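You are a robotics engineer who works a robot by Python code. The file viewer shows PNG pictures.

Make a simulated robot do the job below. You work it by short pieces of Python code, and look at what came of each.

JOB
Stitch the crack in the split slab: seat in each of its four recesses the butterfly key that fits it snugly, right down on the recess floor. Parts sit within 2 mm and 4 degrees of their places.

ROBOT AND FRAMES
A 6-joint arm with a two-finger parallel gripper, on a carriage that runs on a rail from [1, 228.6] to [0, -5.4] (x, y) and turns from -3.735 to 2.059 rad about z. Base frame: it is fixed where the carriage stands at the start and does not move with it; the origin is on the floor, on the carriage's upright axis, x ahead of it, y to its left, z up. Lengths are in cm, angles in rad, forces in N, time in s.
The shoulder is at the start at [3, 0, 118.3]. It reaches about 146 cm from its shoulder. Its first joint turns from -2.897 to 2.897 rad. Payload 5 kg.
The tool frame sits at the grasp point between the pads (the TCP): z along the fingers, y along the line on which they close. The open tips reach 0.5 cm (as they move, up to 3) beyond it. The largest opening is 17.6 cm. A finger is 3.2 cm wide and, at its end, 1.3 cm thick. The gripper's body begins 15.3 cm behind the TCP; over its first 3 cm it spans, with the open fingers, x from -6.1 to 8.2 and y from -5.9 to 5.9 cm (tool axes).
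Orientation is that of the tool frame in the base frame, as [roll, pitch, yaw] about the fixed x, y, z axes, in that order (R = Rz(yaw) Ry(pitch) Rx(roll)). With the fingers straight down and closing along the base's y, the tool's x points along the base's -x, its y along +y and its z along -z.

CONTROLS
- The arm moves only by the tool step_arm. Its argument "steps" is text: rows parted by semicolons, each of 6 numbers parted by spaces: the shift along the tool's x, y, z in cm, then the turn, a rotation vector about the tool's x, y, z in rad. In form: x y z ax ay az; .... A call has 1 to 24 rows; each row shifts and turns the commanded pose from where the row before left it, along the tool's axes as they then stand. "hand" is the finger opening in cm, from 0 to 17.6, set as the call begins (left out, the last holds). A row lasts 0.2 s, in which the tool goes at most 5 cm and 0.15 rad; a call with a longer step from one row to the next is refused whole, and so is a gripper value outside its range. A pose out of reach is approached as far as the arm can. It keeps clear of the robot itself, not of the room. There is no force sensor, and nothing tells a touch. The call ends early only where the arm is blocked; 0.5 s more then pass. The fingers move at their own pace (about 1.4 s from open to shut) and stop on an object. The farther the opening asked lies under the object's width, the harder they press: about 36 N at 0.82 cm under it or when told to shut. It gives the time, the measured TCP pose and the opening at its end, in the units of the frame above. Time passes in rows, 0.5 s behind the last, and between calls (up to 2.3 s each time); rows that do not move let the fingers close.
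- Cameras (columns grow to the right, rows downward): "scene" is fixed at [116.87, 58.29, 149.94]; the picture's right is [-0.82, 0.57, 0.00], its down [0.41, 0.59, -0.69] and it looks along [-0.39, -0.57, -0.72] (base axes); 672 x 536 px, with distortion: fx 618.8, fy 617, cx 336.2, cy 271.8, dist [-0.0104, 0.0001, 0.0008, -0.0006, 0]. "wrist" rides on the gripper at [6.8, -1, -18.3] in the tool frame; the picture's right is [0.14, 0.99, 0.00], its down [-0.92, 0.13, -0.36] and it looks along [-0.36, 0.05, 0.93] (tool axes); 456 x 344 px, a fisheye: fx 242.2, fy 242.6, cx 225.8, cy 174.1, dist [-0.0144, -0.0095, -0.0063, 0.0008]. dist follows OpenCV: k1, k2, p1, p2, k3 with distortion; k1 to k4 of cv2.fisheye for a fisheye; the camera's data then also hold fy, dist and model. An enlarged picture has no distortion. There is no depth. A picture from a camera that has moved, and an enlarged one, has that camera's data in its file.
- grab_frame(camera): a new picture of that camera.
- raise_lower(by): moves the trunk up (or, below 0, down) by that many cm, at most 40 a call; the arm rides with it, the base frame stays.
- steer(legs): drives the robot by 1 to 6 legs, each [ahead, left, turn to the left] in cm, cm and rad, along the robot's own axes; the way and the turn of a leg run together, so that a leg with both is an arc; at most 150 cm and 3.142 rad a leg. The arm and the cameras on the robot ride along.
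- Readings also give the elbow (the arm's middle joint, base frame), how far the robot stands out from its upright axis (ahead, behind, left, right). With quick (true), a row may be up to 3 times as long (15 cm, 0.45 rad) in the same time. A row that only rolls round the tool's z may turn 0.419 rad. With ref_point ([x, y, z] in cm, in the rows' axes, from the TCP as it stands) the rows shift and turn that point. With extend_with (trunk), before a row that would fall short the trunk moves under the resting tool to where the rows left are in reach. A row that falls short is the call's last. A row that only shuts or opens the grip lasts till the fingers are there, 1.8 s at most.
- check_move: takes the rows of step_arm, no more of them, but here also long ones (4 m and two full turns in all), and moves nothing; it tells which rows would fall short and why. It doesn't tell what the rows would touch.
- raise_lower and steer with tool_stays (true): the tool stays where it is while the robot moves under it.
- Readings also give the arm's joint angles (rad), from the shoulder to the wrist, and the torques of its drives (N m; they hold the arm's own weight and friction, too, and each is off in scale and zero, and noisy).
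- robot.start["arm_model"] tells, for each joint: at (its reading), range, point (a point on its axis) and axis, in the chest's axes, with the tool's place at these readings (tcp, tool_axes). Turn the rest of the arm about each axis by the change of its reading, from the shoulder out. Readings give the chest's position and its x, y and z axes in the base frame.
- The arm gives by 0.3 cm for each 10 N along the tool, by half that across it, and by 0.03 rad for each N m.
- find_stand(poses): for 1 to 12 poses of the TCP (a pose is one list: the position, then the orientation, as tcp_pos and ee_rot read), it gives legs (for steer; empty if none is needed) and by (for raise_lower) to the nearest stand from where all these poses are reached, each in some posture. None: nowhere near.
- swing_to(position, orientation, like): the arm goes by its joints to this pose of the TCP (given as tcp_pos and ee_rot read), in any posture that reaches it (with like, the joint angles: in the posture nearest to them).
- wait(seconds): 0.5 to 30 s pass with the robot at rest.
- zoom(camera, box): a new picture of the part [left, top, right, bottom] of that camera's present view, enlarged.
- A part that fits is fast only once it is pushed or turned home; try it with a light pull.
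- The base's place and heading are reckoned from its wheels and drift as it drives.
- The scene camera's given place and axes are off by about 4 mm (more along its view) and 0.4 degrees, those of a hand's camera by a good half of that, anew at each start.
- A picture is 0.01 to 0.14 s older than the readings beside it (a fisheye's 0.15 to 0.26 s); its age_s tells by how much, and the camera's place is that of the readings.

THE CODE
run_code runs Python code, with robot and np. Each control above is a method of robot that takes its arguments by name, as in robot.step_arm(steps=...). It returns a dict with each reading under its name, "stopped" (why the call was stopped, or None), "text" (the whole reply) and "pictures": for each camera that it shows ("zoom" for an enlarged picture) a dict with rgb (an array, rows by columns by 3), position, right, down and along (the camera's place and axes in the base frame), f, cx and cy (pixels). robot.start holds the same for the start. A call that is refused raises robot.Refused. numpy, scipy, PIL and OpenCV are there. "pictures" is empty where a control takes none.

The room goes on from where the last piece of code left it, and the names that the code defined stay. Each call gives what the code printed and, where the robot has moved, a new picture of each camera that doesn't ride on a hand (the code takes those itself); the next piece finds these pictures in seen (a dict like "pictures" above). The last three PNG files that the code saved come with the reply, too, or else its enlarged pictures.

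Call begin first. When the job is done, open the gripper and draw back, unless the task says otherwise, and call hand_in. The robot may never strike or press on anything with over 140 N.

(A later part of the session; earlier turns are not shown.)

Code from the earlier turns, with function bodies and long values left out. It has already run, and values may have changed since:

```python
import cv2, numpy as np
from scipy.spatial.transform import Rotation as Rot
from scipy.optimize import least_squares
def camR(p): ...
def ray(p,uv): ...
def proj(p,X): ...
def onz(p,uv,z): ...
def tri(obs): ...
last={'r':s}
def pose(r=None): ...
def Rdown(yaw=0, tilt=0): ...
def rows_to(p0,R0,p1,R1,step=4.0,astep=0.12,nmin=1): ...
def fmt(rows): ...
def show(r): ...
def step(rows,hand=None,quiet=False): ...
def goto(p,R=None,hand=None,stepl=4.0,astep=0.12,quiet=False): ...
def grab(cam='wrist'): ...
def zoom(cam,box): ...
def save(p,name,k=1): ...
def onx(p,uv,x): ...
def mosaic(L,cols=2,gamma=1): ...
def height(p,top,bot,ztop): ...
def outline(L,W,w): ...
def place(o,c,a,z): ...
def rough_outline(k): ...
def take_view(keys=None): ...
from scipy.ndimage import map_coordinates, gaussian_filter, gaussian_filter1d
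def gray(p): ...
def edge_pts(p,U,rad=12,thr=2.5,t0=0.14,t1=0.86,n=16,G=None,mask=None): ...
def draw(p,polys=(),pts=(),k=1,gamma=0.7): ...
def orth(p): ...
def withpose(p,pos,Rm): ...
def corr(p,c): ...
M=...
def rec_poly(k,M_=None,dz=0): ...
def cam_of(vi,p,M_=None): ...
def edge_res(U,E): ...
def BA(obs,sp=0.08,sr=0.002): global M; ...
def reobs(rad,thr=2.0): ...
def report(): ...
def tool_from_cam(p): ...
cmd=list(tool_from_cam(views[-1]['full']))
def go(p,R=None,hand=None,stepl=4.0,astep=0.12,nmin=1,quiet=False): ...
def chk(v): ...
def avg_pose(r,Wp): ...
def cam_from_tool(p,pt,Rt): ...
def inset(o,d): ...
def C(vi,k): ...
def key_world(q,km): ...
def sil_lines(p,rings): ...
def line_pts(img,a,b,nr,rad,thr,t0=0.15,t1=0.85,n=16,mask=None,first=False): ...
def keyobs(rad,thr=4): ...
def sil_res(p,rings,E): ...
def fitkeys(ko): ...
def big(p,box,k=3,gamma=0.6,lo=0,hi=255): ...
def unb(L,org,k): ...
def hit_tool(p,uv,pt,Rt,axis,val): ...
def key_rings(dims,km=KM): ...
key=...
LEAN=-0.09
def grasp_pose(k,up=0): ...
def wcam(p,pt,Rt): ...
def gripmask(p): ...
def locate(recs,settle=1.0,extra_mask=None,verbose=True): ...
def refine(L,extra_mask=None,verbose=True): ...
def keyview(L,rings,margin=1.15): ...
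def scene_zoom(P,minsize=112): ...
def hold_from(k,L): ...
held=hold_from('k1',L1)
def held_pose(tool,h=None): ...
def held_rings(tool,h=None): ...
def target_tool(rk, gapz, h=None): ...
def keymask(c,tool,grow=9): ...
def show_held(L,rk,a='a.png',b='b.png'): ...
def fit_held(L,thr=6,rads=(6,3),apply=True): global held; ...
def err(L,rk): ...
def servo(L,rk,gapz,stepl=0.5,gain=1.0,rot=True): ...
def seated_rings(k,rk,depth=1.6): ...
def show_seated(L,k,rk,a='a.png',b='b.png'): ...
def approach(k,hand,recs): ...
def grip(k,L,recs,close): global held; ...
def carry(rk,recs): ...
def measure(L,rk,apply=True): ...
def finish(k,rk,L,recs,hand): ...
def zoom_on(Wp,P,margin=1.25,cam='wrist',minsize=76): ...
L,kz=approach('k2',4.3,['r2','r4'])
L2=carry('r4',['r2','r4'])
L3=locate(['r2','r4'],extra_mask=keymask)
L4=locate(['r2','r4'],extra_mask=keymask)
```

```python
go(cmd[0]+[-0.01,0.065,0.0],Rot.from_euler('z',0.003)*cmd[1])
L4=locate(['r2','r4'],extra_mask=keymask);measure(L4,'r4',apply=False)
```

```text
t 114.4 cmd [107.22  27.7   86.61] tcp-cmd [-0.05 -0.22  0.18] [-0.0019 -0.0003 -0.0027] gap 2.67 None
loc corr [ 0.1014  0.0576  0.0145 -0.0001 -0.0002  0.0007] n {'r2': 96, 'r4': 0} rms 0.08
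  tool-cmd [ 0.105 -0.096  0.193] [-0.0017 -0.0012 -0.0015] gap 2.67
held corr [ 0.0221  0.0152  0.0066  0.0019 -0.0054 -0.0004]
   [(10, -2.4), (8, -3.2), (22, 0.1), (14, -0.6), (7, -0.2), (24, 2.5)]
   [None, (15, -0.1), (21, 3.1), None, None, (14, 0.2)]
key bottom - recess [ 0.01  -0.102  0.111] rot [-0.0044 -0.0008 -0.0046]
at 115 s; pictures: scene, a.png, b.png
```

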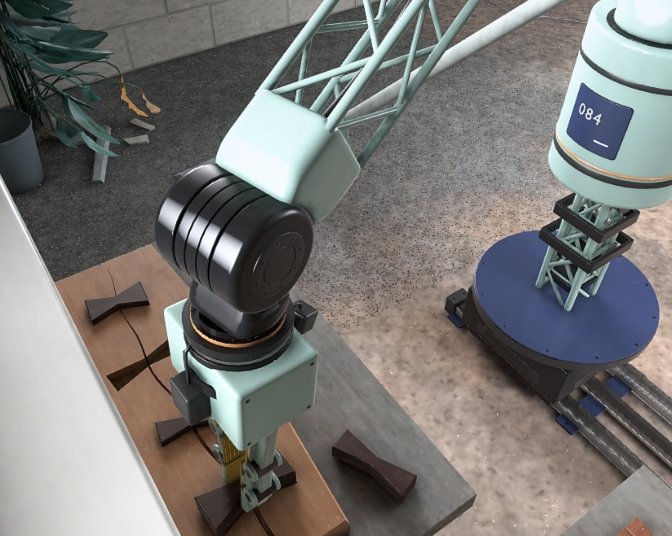

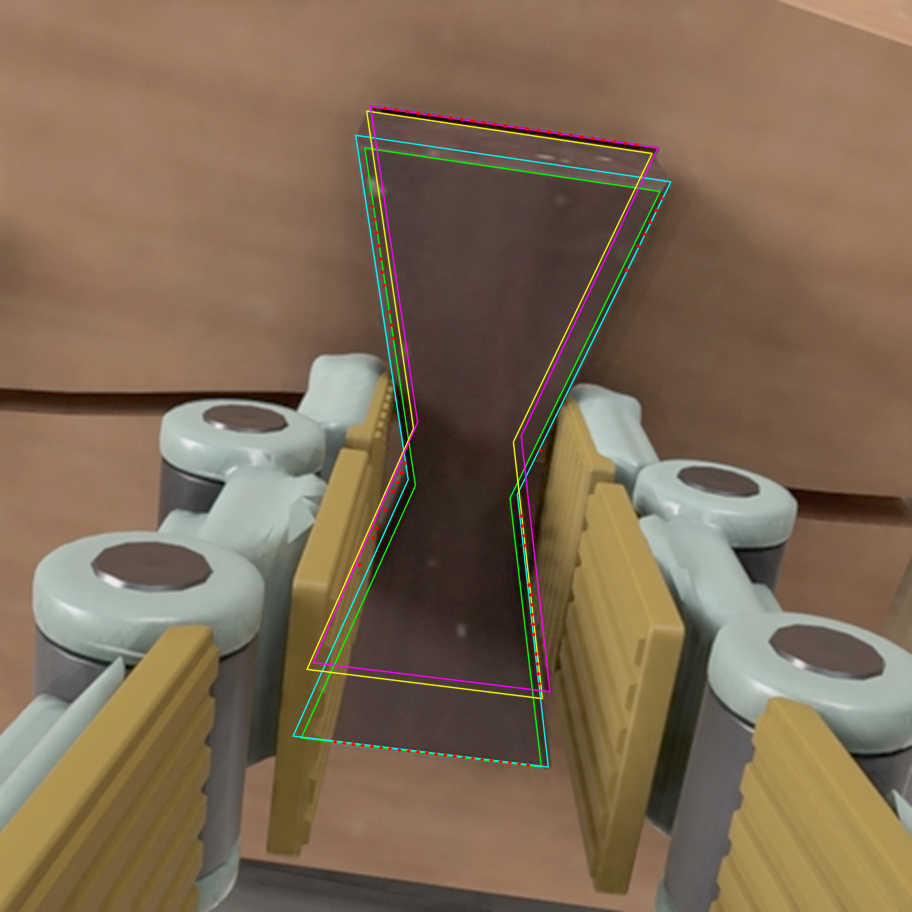

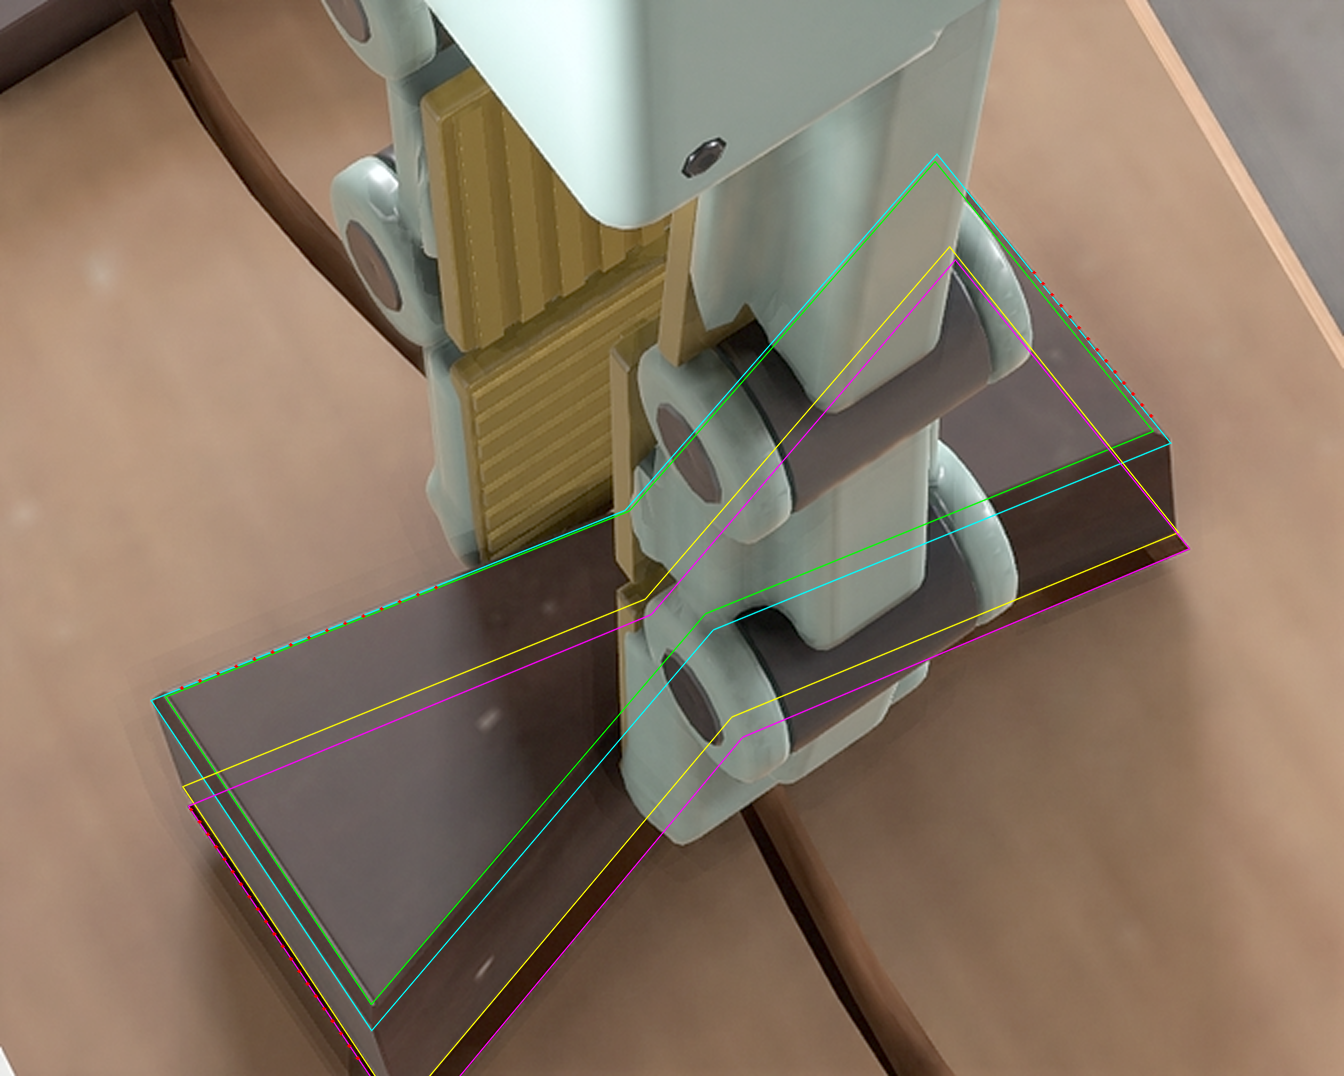

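```python
go(cmd[0]+[-0.005,0.06,-0.04])
L4=locate(['r2','r4'],extra_mask=keymask);err(L4,'r4');print(L4['r']['joint angles'],L3['r']['joint angles'])
```

```text
t 115.9 cmd [107.22  27.76  86.57] tcp-cmd [ 0.04 -0.16  0.09] [-0.002   0.0017 -0.0027] gap 2.67 None
loc corr [ 0.0859  0.0668  0.0474 -0.0003 -0.0006  0.0003] n {'r2': 94, 'r4': 0} rms 0.12
  tool-cmd [ 0.18  -0.08   0.176] [-0.0025 -0.0005 -0.0015] gap 2.67
key bottom - recess [ 0.083 -0.034  0.054] rot [-0.0051 -0.0001 -0.0046]
[-0.264, 1.176, 0.0, 0.909, -0.019, 0.965, 0.192] [-0.264, 1.173, 0.0, 0.906, -0.012, 0.977, 0.188]
at 117 s; pictures: scene, 303_zoom.png, 304_zoom.png
```

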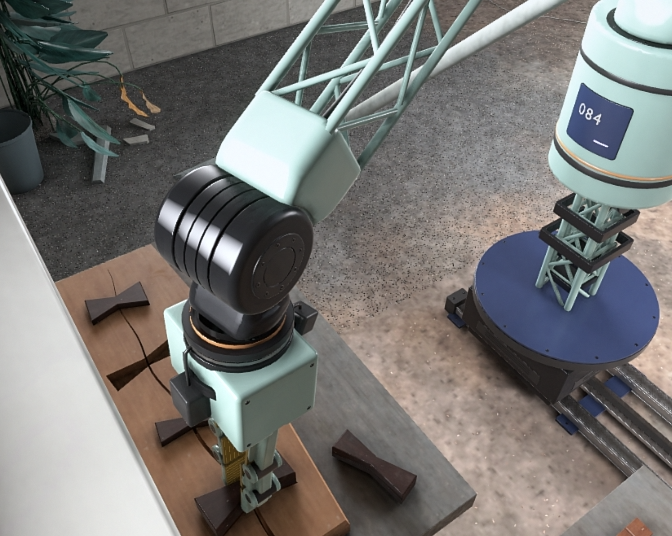

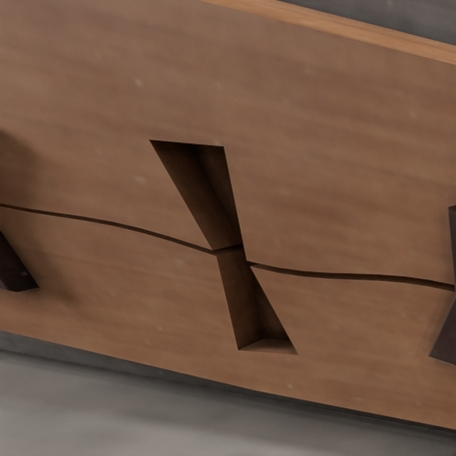

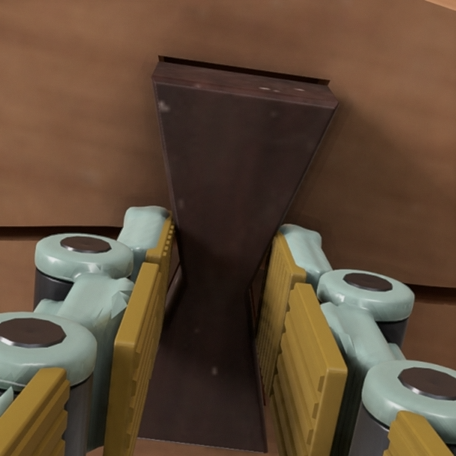

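```python
go(cmd[0]+[-0.06,0.0,-0.15],stepl=0.1)
L5=locate(['r2'],extra_mask=keymask);e=err(L5,'r4')
if abs(e[0])<0.09 and abs(e[1])<0.09:
    go(cmd[0]+[0,0,-0.5],stepl=0.12)
    L5=locate(['r2'],extra_mask=keymask)
show_held(L5,'r4');print(L5['r']['joint torques'],L4['r']['joint torques'])
```

```text
t 117.5 cmd [107.16  27.76  86.42] tcp-cmd [ 0.15 -0.09  0.17] [-0.0019 -0.0003 -0.0027] gap 2.67 None
loc corr [ 0.0541  0.0009  0.0099 -0.0002 -0.      0.0004] n {'r2': 89} rms 0.08
  tool-cmd [ 0.194 -0.03   0.232] [-0.0015 -0.0014 -0.0015] gap 2.67
key bottom - recess [ 0.045  0.023 -0.04 ] rot [-0.0042 -0.001  -0.0046]
t 119.6 cmd [107.16  27.76  85.92] tcp-cmd [ 0.05 -0.2   0.24] [-0.0019 -0.0003 -0.0027] gap 2.67 None
loc corr [ 0.0612  0.1011  0.0128 -0.0002 -0.0002  0.0006] n {'r2': 91} rms 0.15
  tool-cmd [ 0.157 -0.06   0.207] [-0.0019 -0.0013 -0.0015] gap 2.67
key bottom - recess [ 0.005 -0.006 -0.565] rot [-0.0047 -0.0009 -0.0046]
[2.94, -81.9, -3.34, -17.13, -0.23, -0.17, 0.11] [1.64, -81.24, -3.58, -18.09, -0.4, -0.12, 0.2]
at 121 s; pictures: scene, a.png, b.png
```

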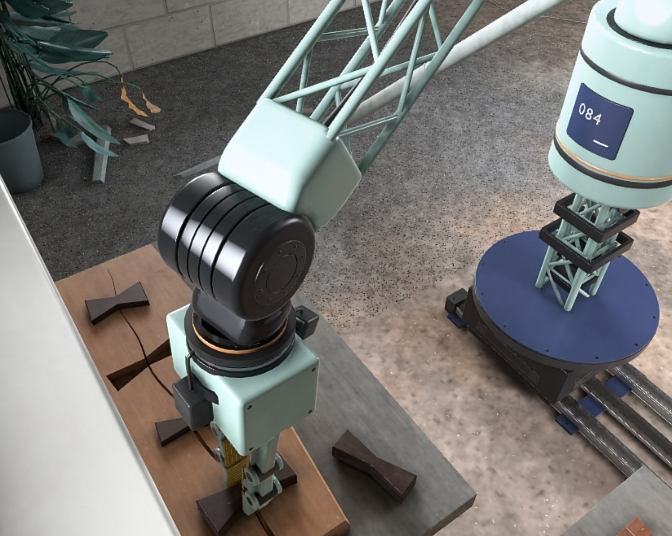

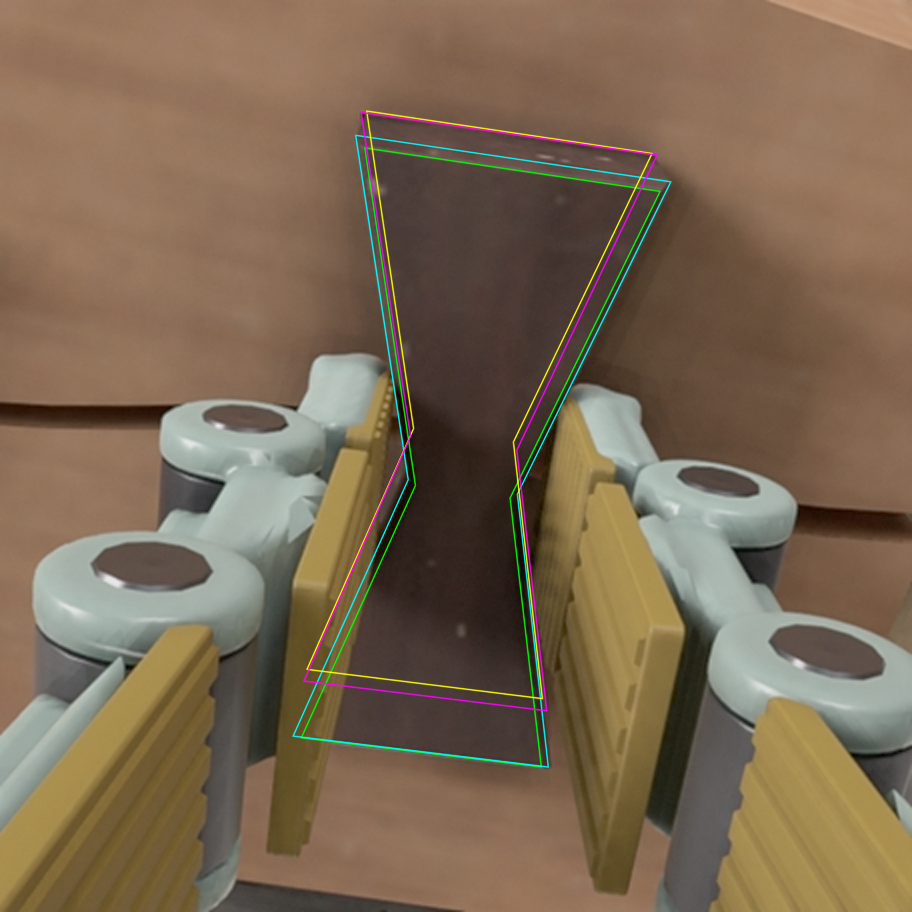

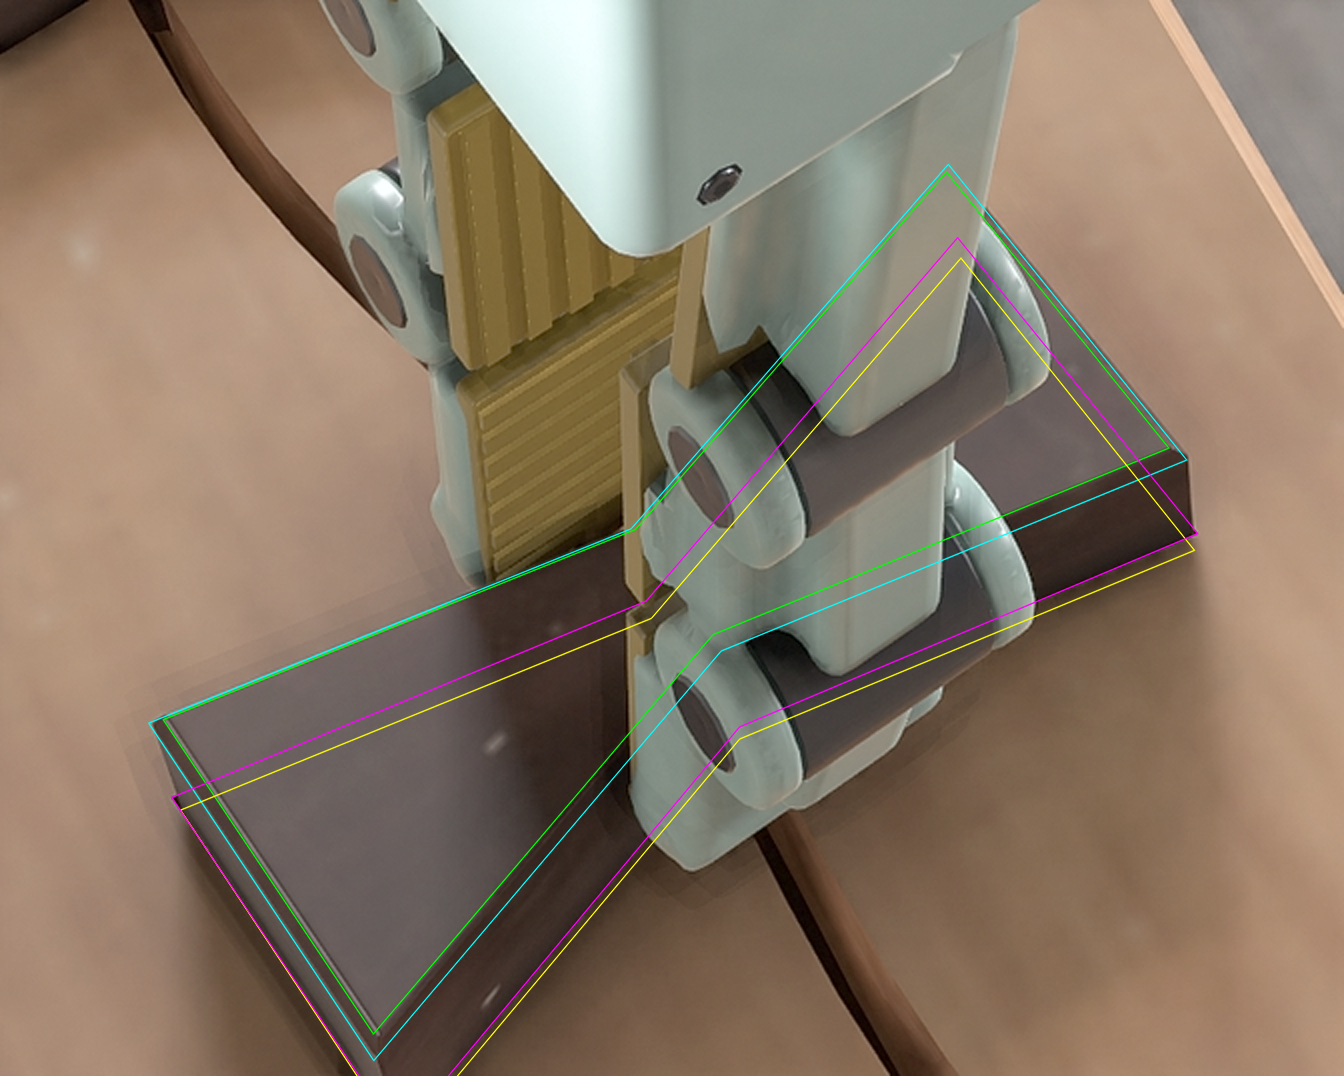

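```python
L7=finish('k2','r4',L5,['r2'],4.2)
```

```text
dz -0.900513427751676
t 122.2 cmd [107.16  27.76  85.02] tcp-cmd [-0.03 -0.04  0.21] [-0.0019 -0.0003 -0.0027] gap 2.67 None
loc corr [ 0.1127  0.0544  0.0292 -0.0002 -0.0004  0.0006] n {'r2': 91} rms 0.09
  tool-cmd [ 0.134 -0.038  0.217] [-0.0021 -0.0007 -0.0013] gap 2.67
key bottom - recess [-0.019  0.017 -1.456] rot [-0.0048 -0.0003 -0.0044]
[1.74, -78.74, -5.12, -16.73, -0.7, 0.35, 0.14]
t 124.0 tcp [107.1, 27.64, 85.29] rot [-3.141, 0.09, -3.06] gap 4.17 stopped None
t 125.0 cmd [107.16  27.76  88.02] tcp-cmd [0.14 0.06 0.1 ] [-0.0017 -0.0023 -0.0027] gap 4.17 None
loc corr [-0.0388 -0.0352  0.0473 -0.0005 -0.0001 -0.0003] n {'r2': 89} rms 0.12
  tool-cmd [ 0.106 -0.02   0.16 ] [-0.0026 -0.0009 -0.0015] gap 4.17
at 126 s; pictures: scene, a.png, b.png
```

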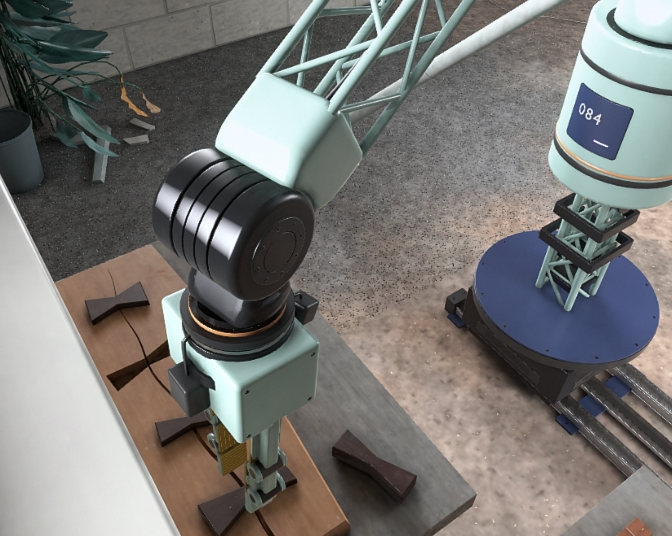

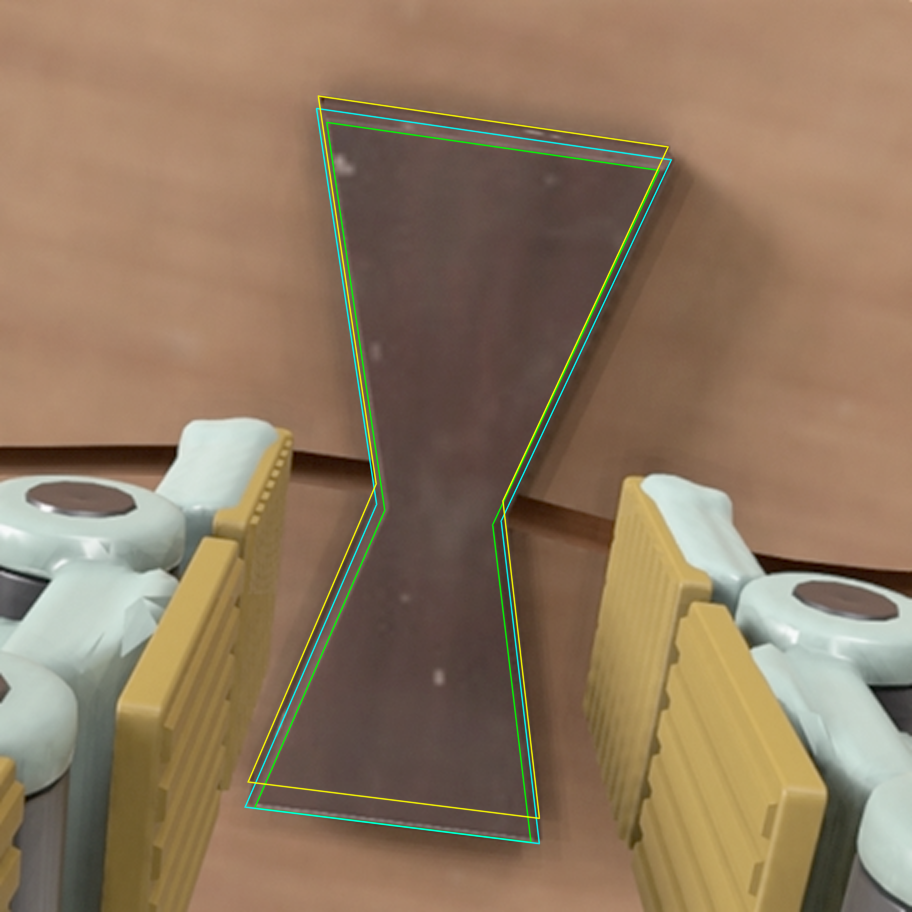

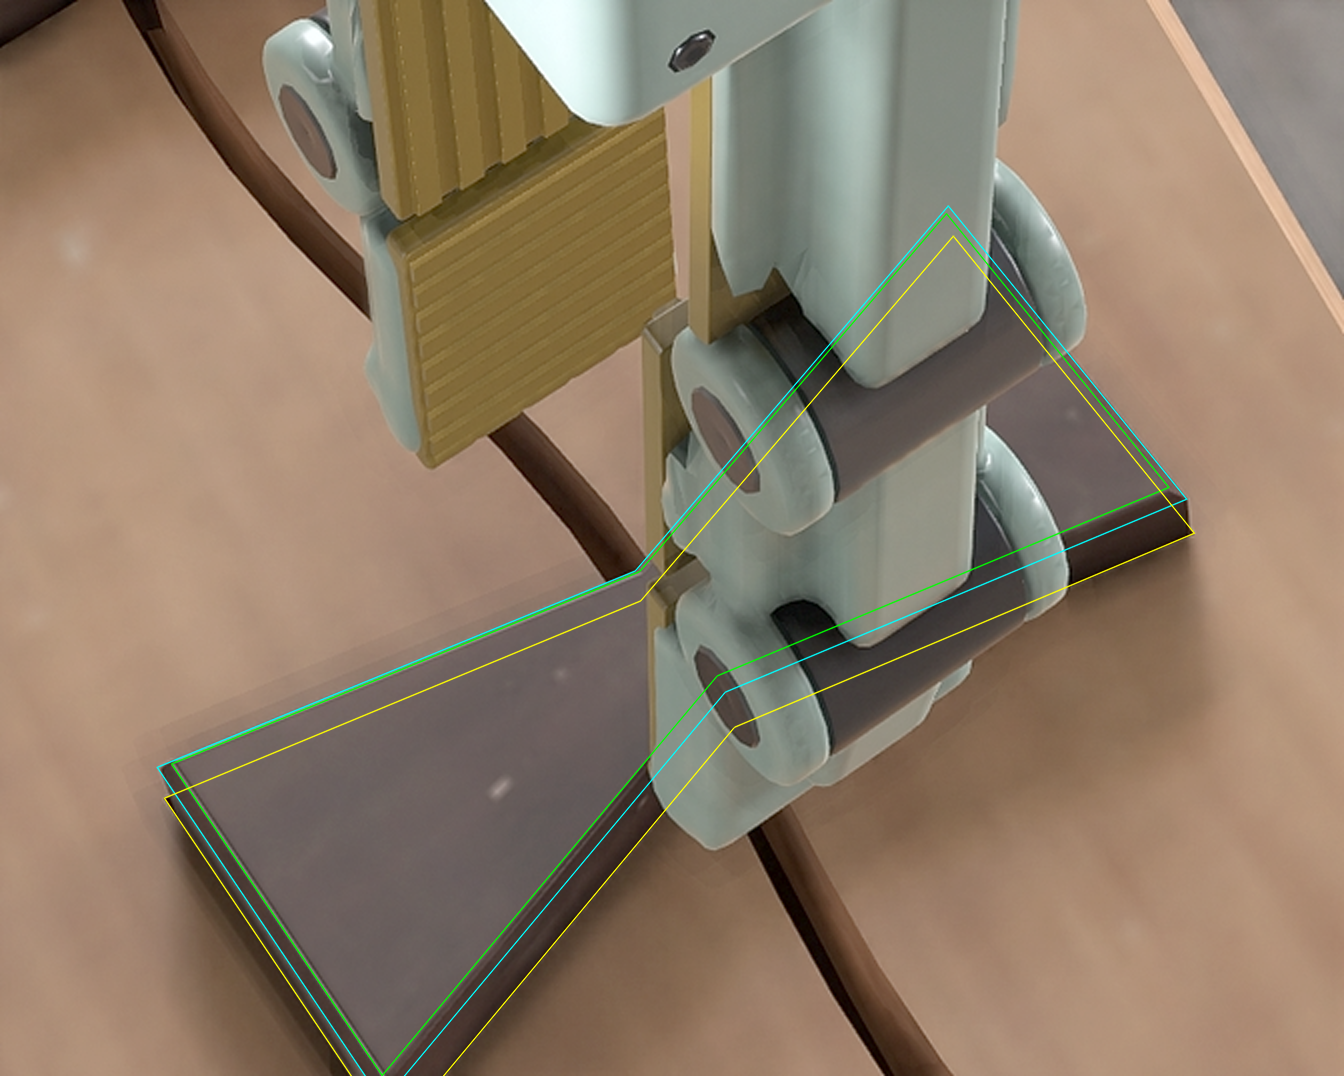

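```python
held4={'k':'k4','p':np.array([-0.07,0,1.72]),'R':Rdown(0,LEAN).inv()}
p,R=target_tool('r2',2.0,held4)
go([105,cmd[0][1],89.5],stepl=2);go([105,p[1],89.5],R,stepl=3,hand=6.0);go(p+[0,0,-1.0],R,stepl=1.5)
Lr=locate(['r2'])
W_=wcam(Lr['full'],*Lr['tool'])
ref={}
for k,rk in (('k3','r1'),('k1','r3')):
    ref[k]=wcam(zoom_on(W_,np.vstack(seated_rings(k,rk)[:2])),*Lr['tool'])
SEAT={'k3':'r1','k1':'r3','k2':'r4','k4':'r2'}
def seat_lines(k,c):
    sr=seated_rings(k,SEAT[k]);rings=[sr[0],sr[1],rec_poly(SEAT[k])]
    return [(rings[m][i],rings[m][(i+1)%6],a,b,nr) for i,(m,a,b,nr) in enumerate(sil_lines(c,rings))]
LM={};ims=[]
for k,c in ref.items():
    G=gaussian_filter(c['rgb'][...,0].astype(float),0.6);mk=gripmask(c);LM[k]=[];EE=[]
    for A,B,a,b,nr in seat_lines(k,c):
        e=line_pts(G,a,b,nr,4,8,mask=mk);EE.append(e)
        if len(e)>=12:
            P=onz(c,e,A[2]);m_=P.mean(0);d=np.linalg.svd(P-m_)[2][0];d*=np.sign(d@(B-A))
            LM[k].append((m_+d*((A-m_)@d),m_+d*((B-m_)@d)))
            print(k,len(e),A[2].round(2),(LM[k][-1][0]-A).round(3),(LM[k][-1][1]-B).round(3))
    ims.append(draw(c,[],EE))
save(mosaic(ims),'b.png')
c=wcam(Lr['zs']['r2'],*Lr['tool']);save(draw(c,[proj(c,rec_poly('r2')),proj(c,rec_poly('r2',dz=-1.6))],k=2,gamma=.55),'a.png')
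c=C(6,'r2');c2=C(-1,'r2');c3=C(6,'r3');c4=C(-1,'r4')
save(mosaic([draw(c_,[proj(c_,rec_poly(k_,dz=-1.6))],gamma=.5) for c_,k_ in ((c,'r2'),(c3,'r3'),(C(5,'r1'),'r1'),(C(3,'r4'),'r4'))]),'c.png',2)
```

```text
t 126.8 cmd [105.    27.76  89.5 ] tcp-cmd [-0.01  0.05  0.11] [-0.0004 -0.0042 -0.0026] gap 4.17 None
t 129.0 cmd [105.     3.59  89.5 ] tcp-cmd [ 0.06 -0.2  -0.01] [ 0.0051 -0.0034 -0.002 ] gap 5.98 None
t 130.2 cmd [109.47   3.59  87.54] tcp-cmd [-0.   -0.18  0.27] [-0.0005  0.0009 -0.0034] gap 5.98 None
loc corr [-0.0112 -0.0605  0.0094 -0.0001  0.0001  0.0004] n {'r2': 64} rms 0.31
  tool-cmd [ 0.086 -0.136  0.146] [-0.0005 -0.0029 -0.0011] gap 5.98
k3 16 83.04 [ 0.006 -0.026 -0.   ] [-0.003  0.011 -0.   ]
k3 16 83.04 [ 0.038  0.08  -0.   ] [ 0.029  0.062 -0.   ]
k3 16 83.04 [-0.026  0.003 -0.   ] [-0.069  0.007 -0.   ]
k3 12 82.23 [-0.006  0.025 -0.   ] [-0.004  0.018 -0.   ]
k3 16 82.23 [-0.  0. -0.] [ 0.004 -0.    -0.   ]
k1 16 82.23 [ 0.    -0.008 -0.   ] [ 0.001 -0.013 -0.   ]
k1 12 82.23 [-0.005 -0.013 -0.   ] [-0.005 -0.013 -0.   ]
k1 16 82.23 [-0.017  0.003 -0.   ] [-0.017  0.003 -0.   ]
at 131 s; pictures: scene, b.png, a.png, c.png
```

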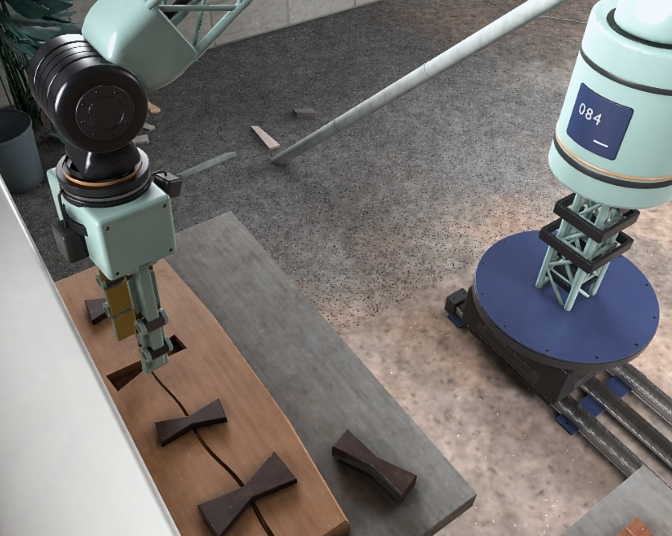

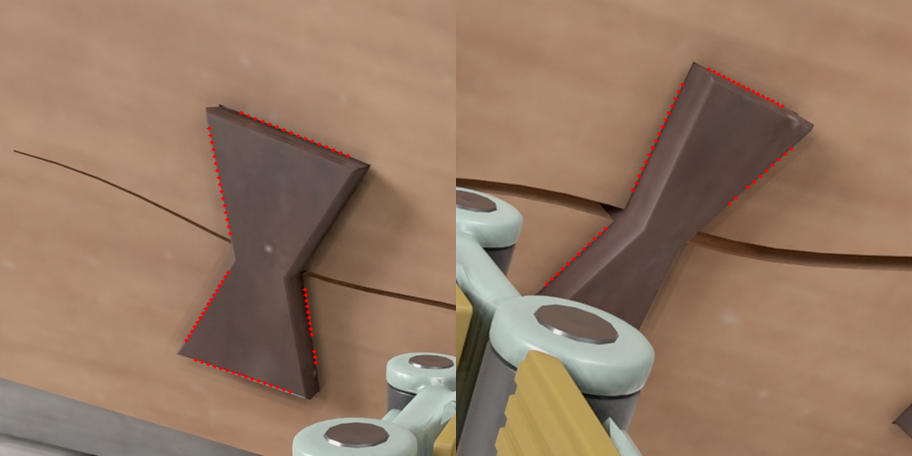

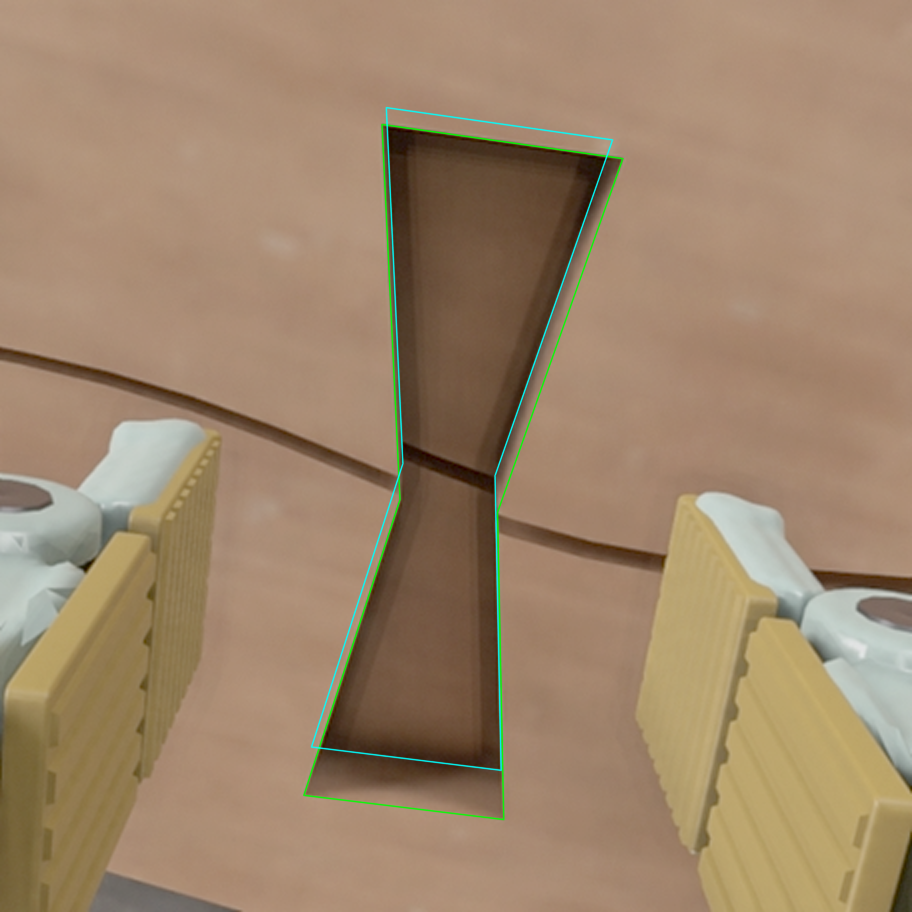

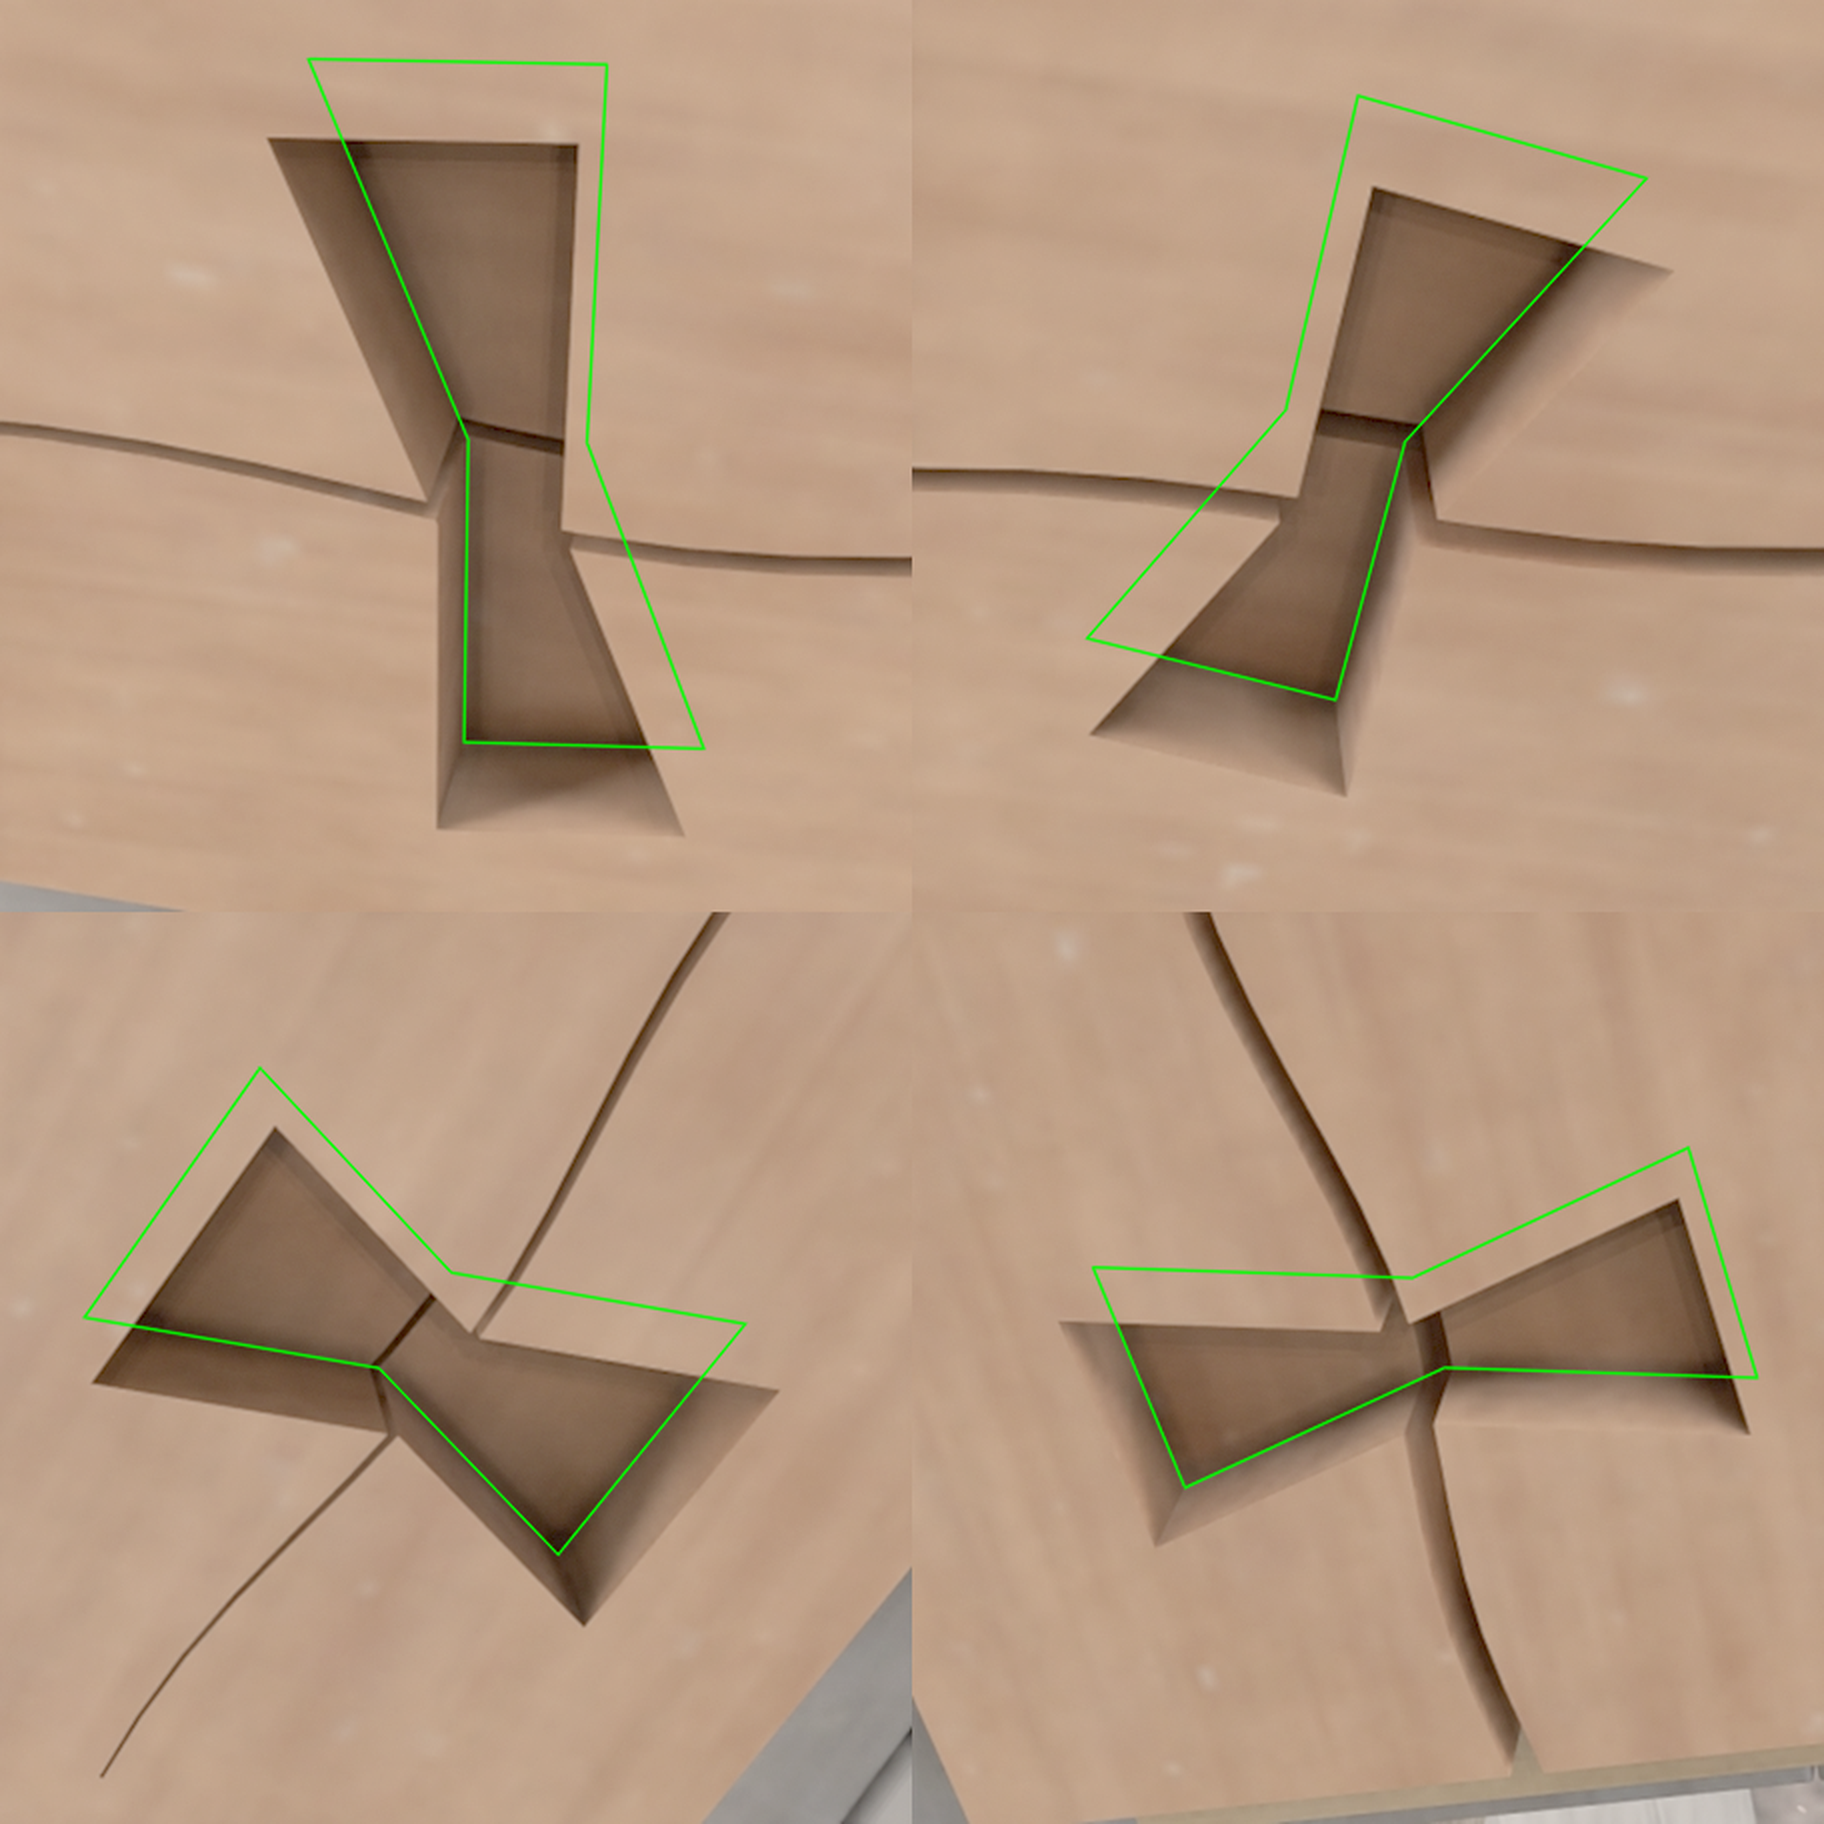

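```python
def locate2(settle=1.0,use_r2=True,masked=True):
    r=robot.wait(seconds=settle);last['r']=r
    Wp=grab();p0,R0=avg_pose(r,Wp);W_=wcam(Wp,p0,R0)
    zs={k:zoom_on(W_,np.vstack(seated_rings(k,SEAT[k])[:2])) for k in LM}
    zr=zoom_on(W_,rec_poly('r2')) if use_r2 else None
    T=lambda x:(p0+x[:3],Rot.from_rotvec(x[3:])*R0);x=np.zeros(6)
    for rad in (9,4,2.5):
        O=[]
        for k,p in zs.items():
            c=wcam(p,*T(x));G=gaussian_filter(c['rgb'][...,0].astype(float),0.6);mk=gripmask(c)
            q=M['rec'][SEAT[k]];cen=proj(c,[[q[0],q[1],M['z']+.5]])[0]
            for A,B in LM[k]:
                a,b=proj(c,[A,B]);d=(b-a)/np.linalg.norm(b-a);nr=np.array([d[1],-d[0]])
                wing=np.array([q[0],q[1],A[2]])+np.sign(((A+B)/2)[0]-q[0])*2.0*np.array([np.cos(q[2]),np.sin(q[2]),0])
                nr*=np.sign(nr@((a+b)/2-proj(c,[wing])[0]))
                O.append((p,A,B,line_pts(G,a,b,nr,rad,8,mask=mk)))
        if zr is not None:
            c=wcam(zr,*T(x));mk=gripmask(c)
            if masked: mk=mk|keymask(c,T(x))
            P=rec_poly('r2');E=edge_pts(zr,proj(c,P),rad=rad,thr=8,mask=mk)
            O+=[(zr,P[i],P[(i+1)%6],E[i]) for i in range(6)]
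        def f(x):
            e=[]
            for p,A,B,E_ in O:
                if len(E_):
                    a,b=proj(wcam(p,*T(x)),[A,B]);d=(b-a)/np.linalg.norm(b-a);e.append((E_-a)@np.array([d[1],-d[0]]))
            e=np.concatenate(e)/0.5
            return np.r_[np.sign(e)*np.sqrt(np.log1p(e*e))*0.6,x/[.06,.06,.06,.001,.001,.001]]
        sol=least_squares(f,x,x_scale=[.1]*3+[.002]*3);x=sol.x
    L={'r':r,'full':Wp,'tool':T(x)}
    print('loc corr',x.round(4),'n',[len(o[3]) for o in O],'rms',np.sqrt(np.mean(sol.fun[:-6]**2)).round(2))
    print('  tool-cmd',(L['tool'][0]-cmd[0]).round(3),(L['tool'][1]*cmd[1].inv()).as_rotvec().round(4),'gap',r['finger_gap'])
    return L
_=locate2(0.5,use_r2=False)
go(cmd[0]+[-2,0,2],stepl=1.5)
L,kz=approach('k4',3.6,[])
```

```text
loc corr [-0.0103 -0.0618  0.0029 -0.0002  0.0001  0.0003] n [16, 16, 16, 15, 16, 16, 13, 16] rms 0.07
  tool-cmd [ 0.086 -0.142  0.139] [-0.0006 -0.0029 -0.0012] gap 5.98
t 132.5 cmd [107.47   3.59  89.54] tcp-cmd [ 0.08 -0.17  0.04] [ 0.0016 -0.0079 -0.0003] gap 5.98 None
t 133.8 cmd [98.    3.59 91.  ] tcp-cmd [ 0.26 -0.08  0.09] [ 0.003  -0.0026 -0.0021] gap 3.56 None
t 136.7 cmd [92.62 31.93 90.84] tcp-cmd [-0.06 -0.27  0.28] [-0.0021 -0.0065 -0.0042] gap 3.56 None
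t 138.1 cmd [92.62 31.93 84.34] tcp-cmd [-0.05 -0.24  0.09] [0.0024 0.0024 0.0012] gap 3.56 None
loc corr [0. 0. 0. 0. 0. 0.] n {} rms None
  tool-cmd [ 0.006 -0.109  0.158] [ 0.0041 -0.002   0.0003] gap 3.56
at 139 s; pictures: scene, a.png, w.png
```

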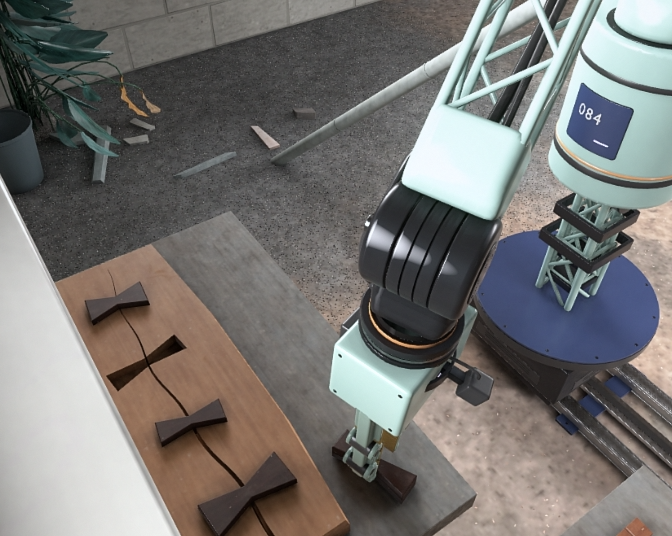

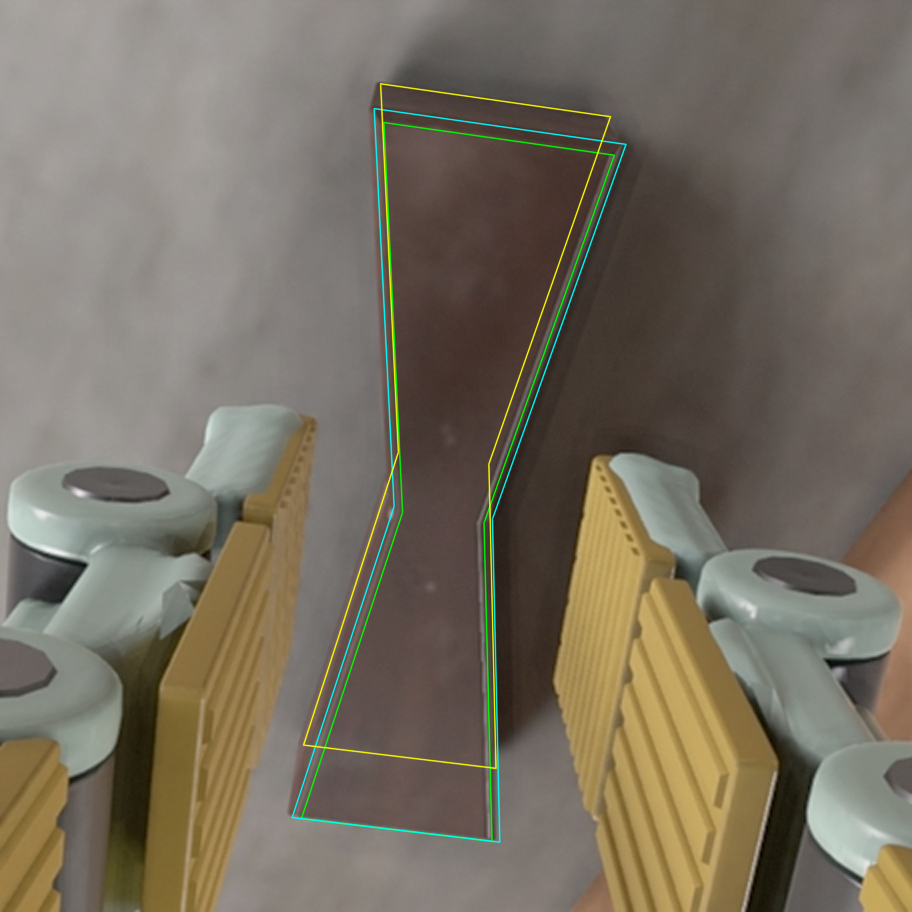

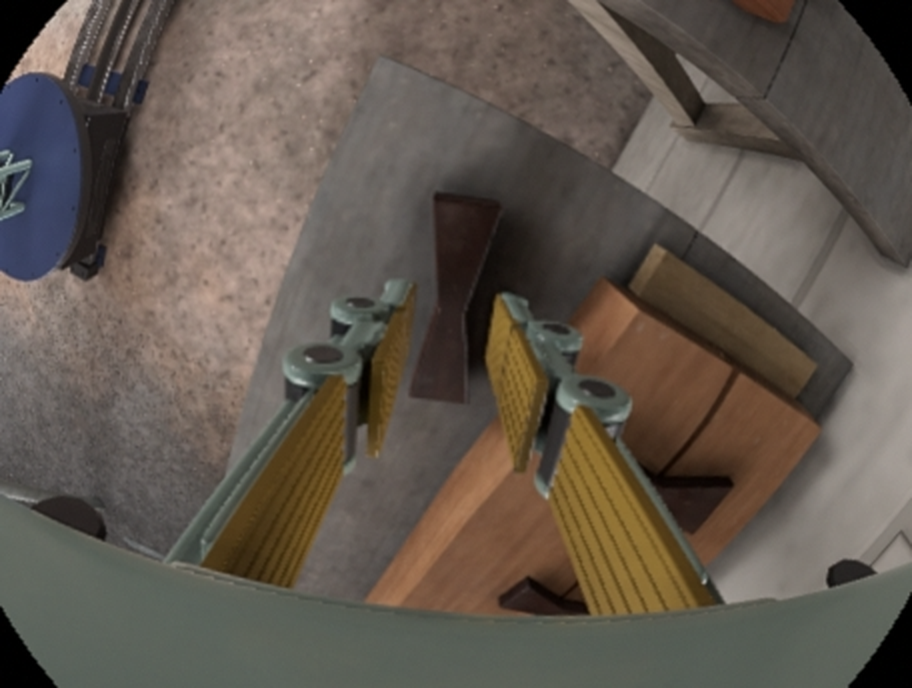

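```python
key['k4'][:2]+=-0.07*np.array([0.95,0.31])
L1=grip('k4',L,[],0.7)
```

```text
t 140.3 cmd [92.55 32.02 82.18] tcp-cmd [ 0.1  -0.25  0.14] [ 0.0043 -0.0003 -0.0006] gap 3.56 None
loc corr [0. 0. 0. 0. 0. 0.] n {} rms None
  tool-cmd [ 0.11  -0.214  0.218] [ 0.0043 -0.0017  0.0012] gap 3.56
t 142.0 tcp [92.61, 31.79, 82.32] rot [3.138, 0.086, 1.888] gap 1.95 stopped None
loc corr [0. 0. 0. 0. 0. 0.] n {} rms None
  tool-cmd [ 0.109 -0.218  0.202] [ 0.0044 -0.0017  0.0012] gap 1.95
[ 0.0773 -0.0695  1.7347]
at 143 s; pictures: scene, a.png
```

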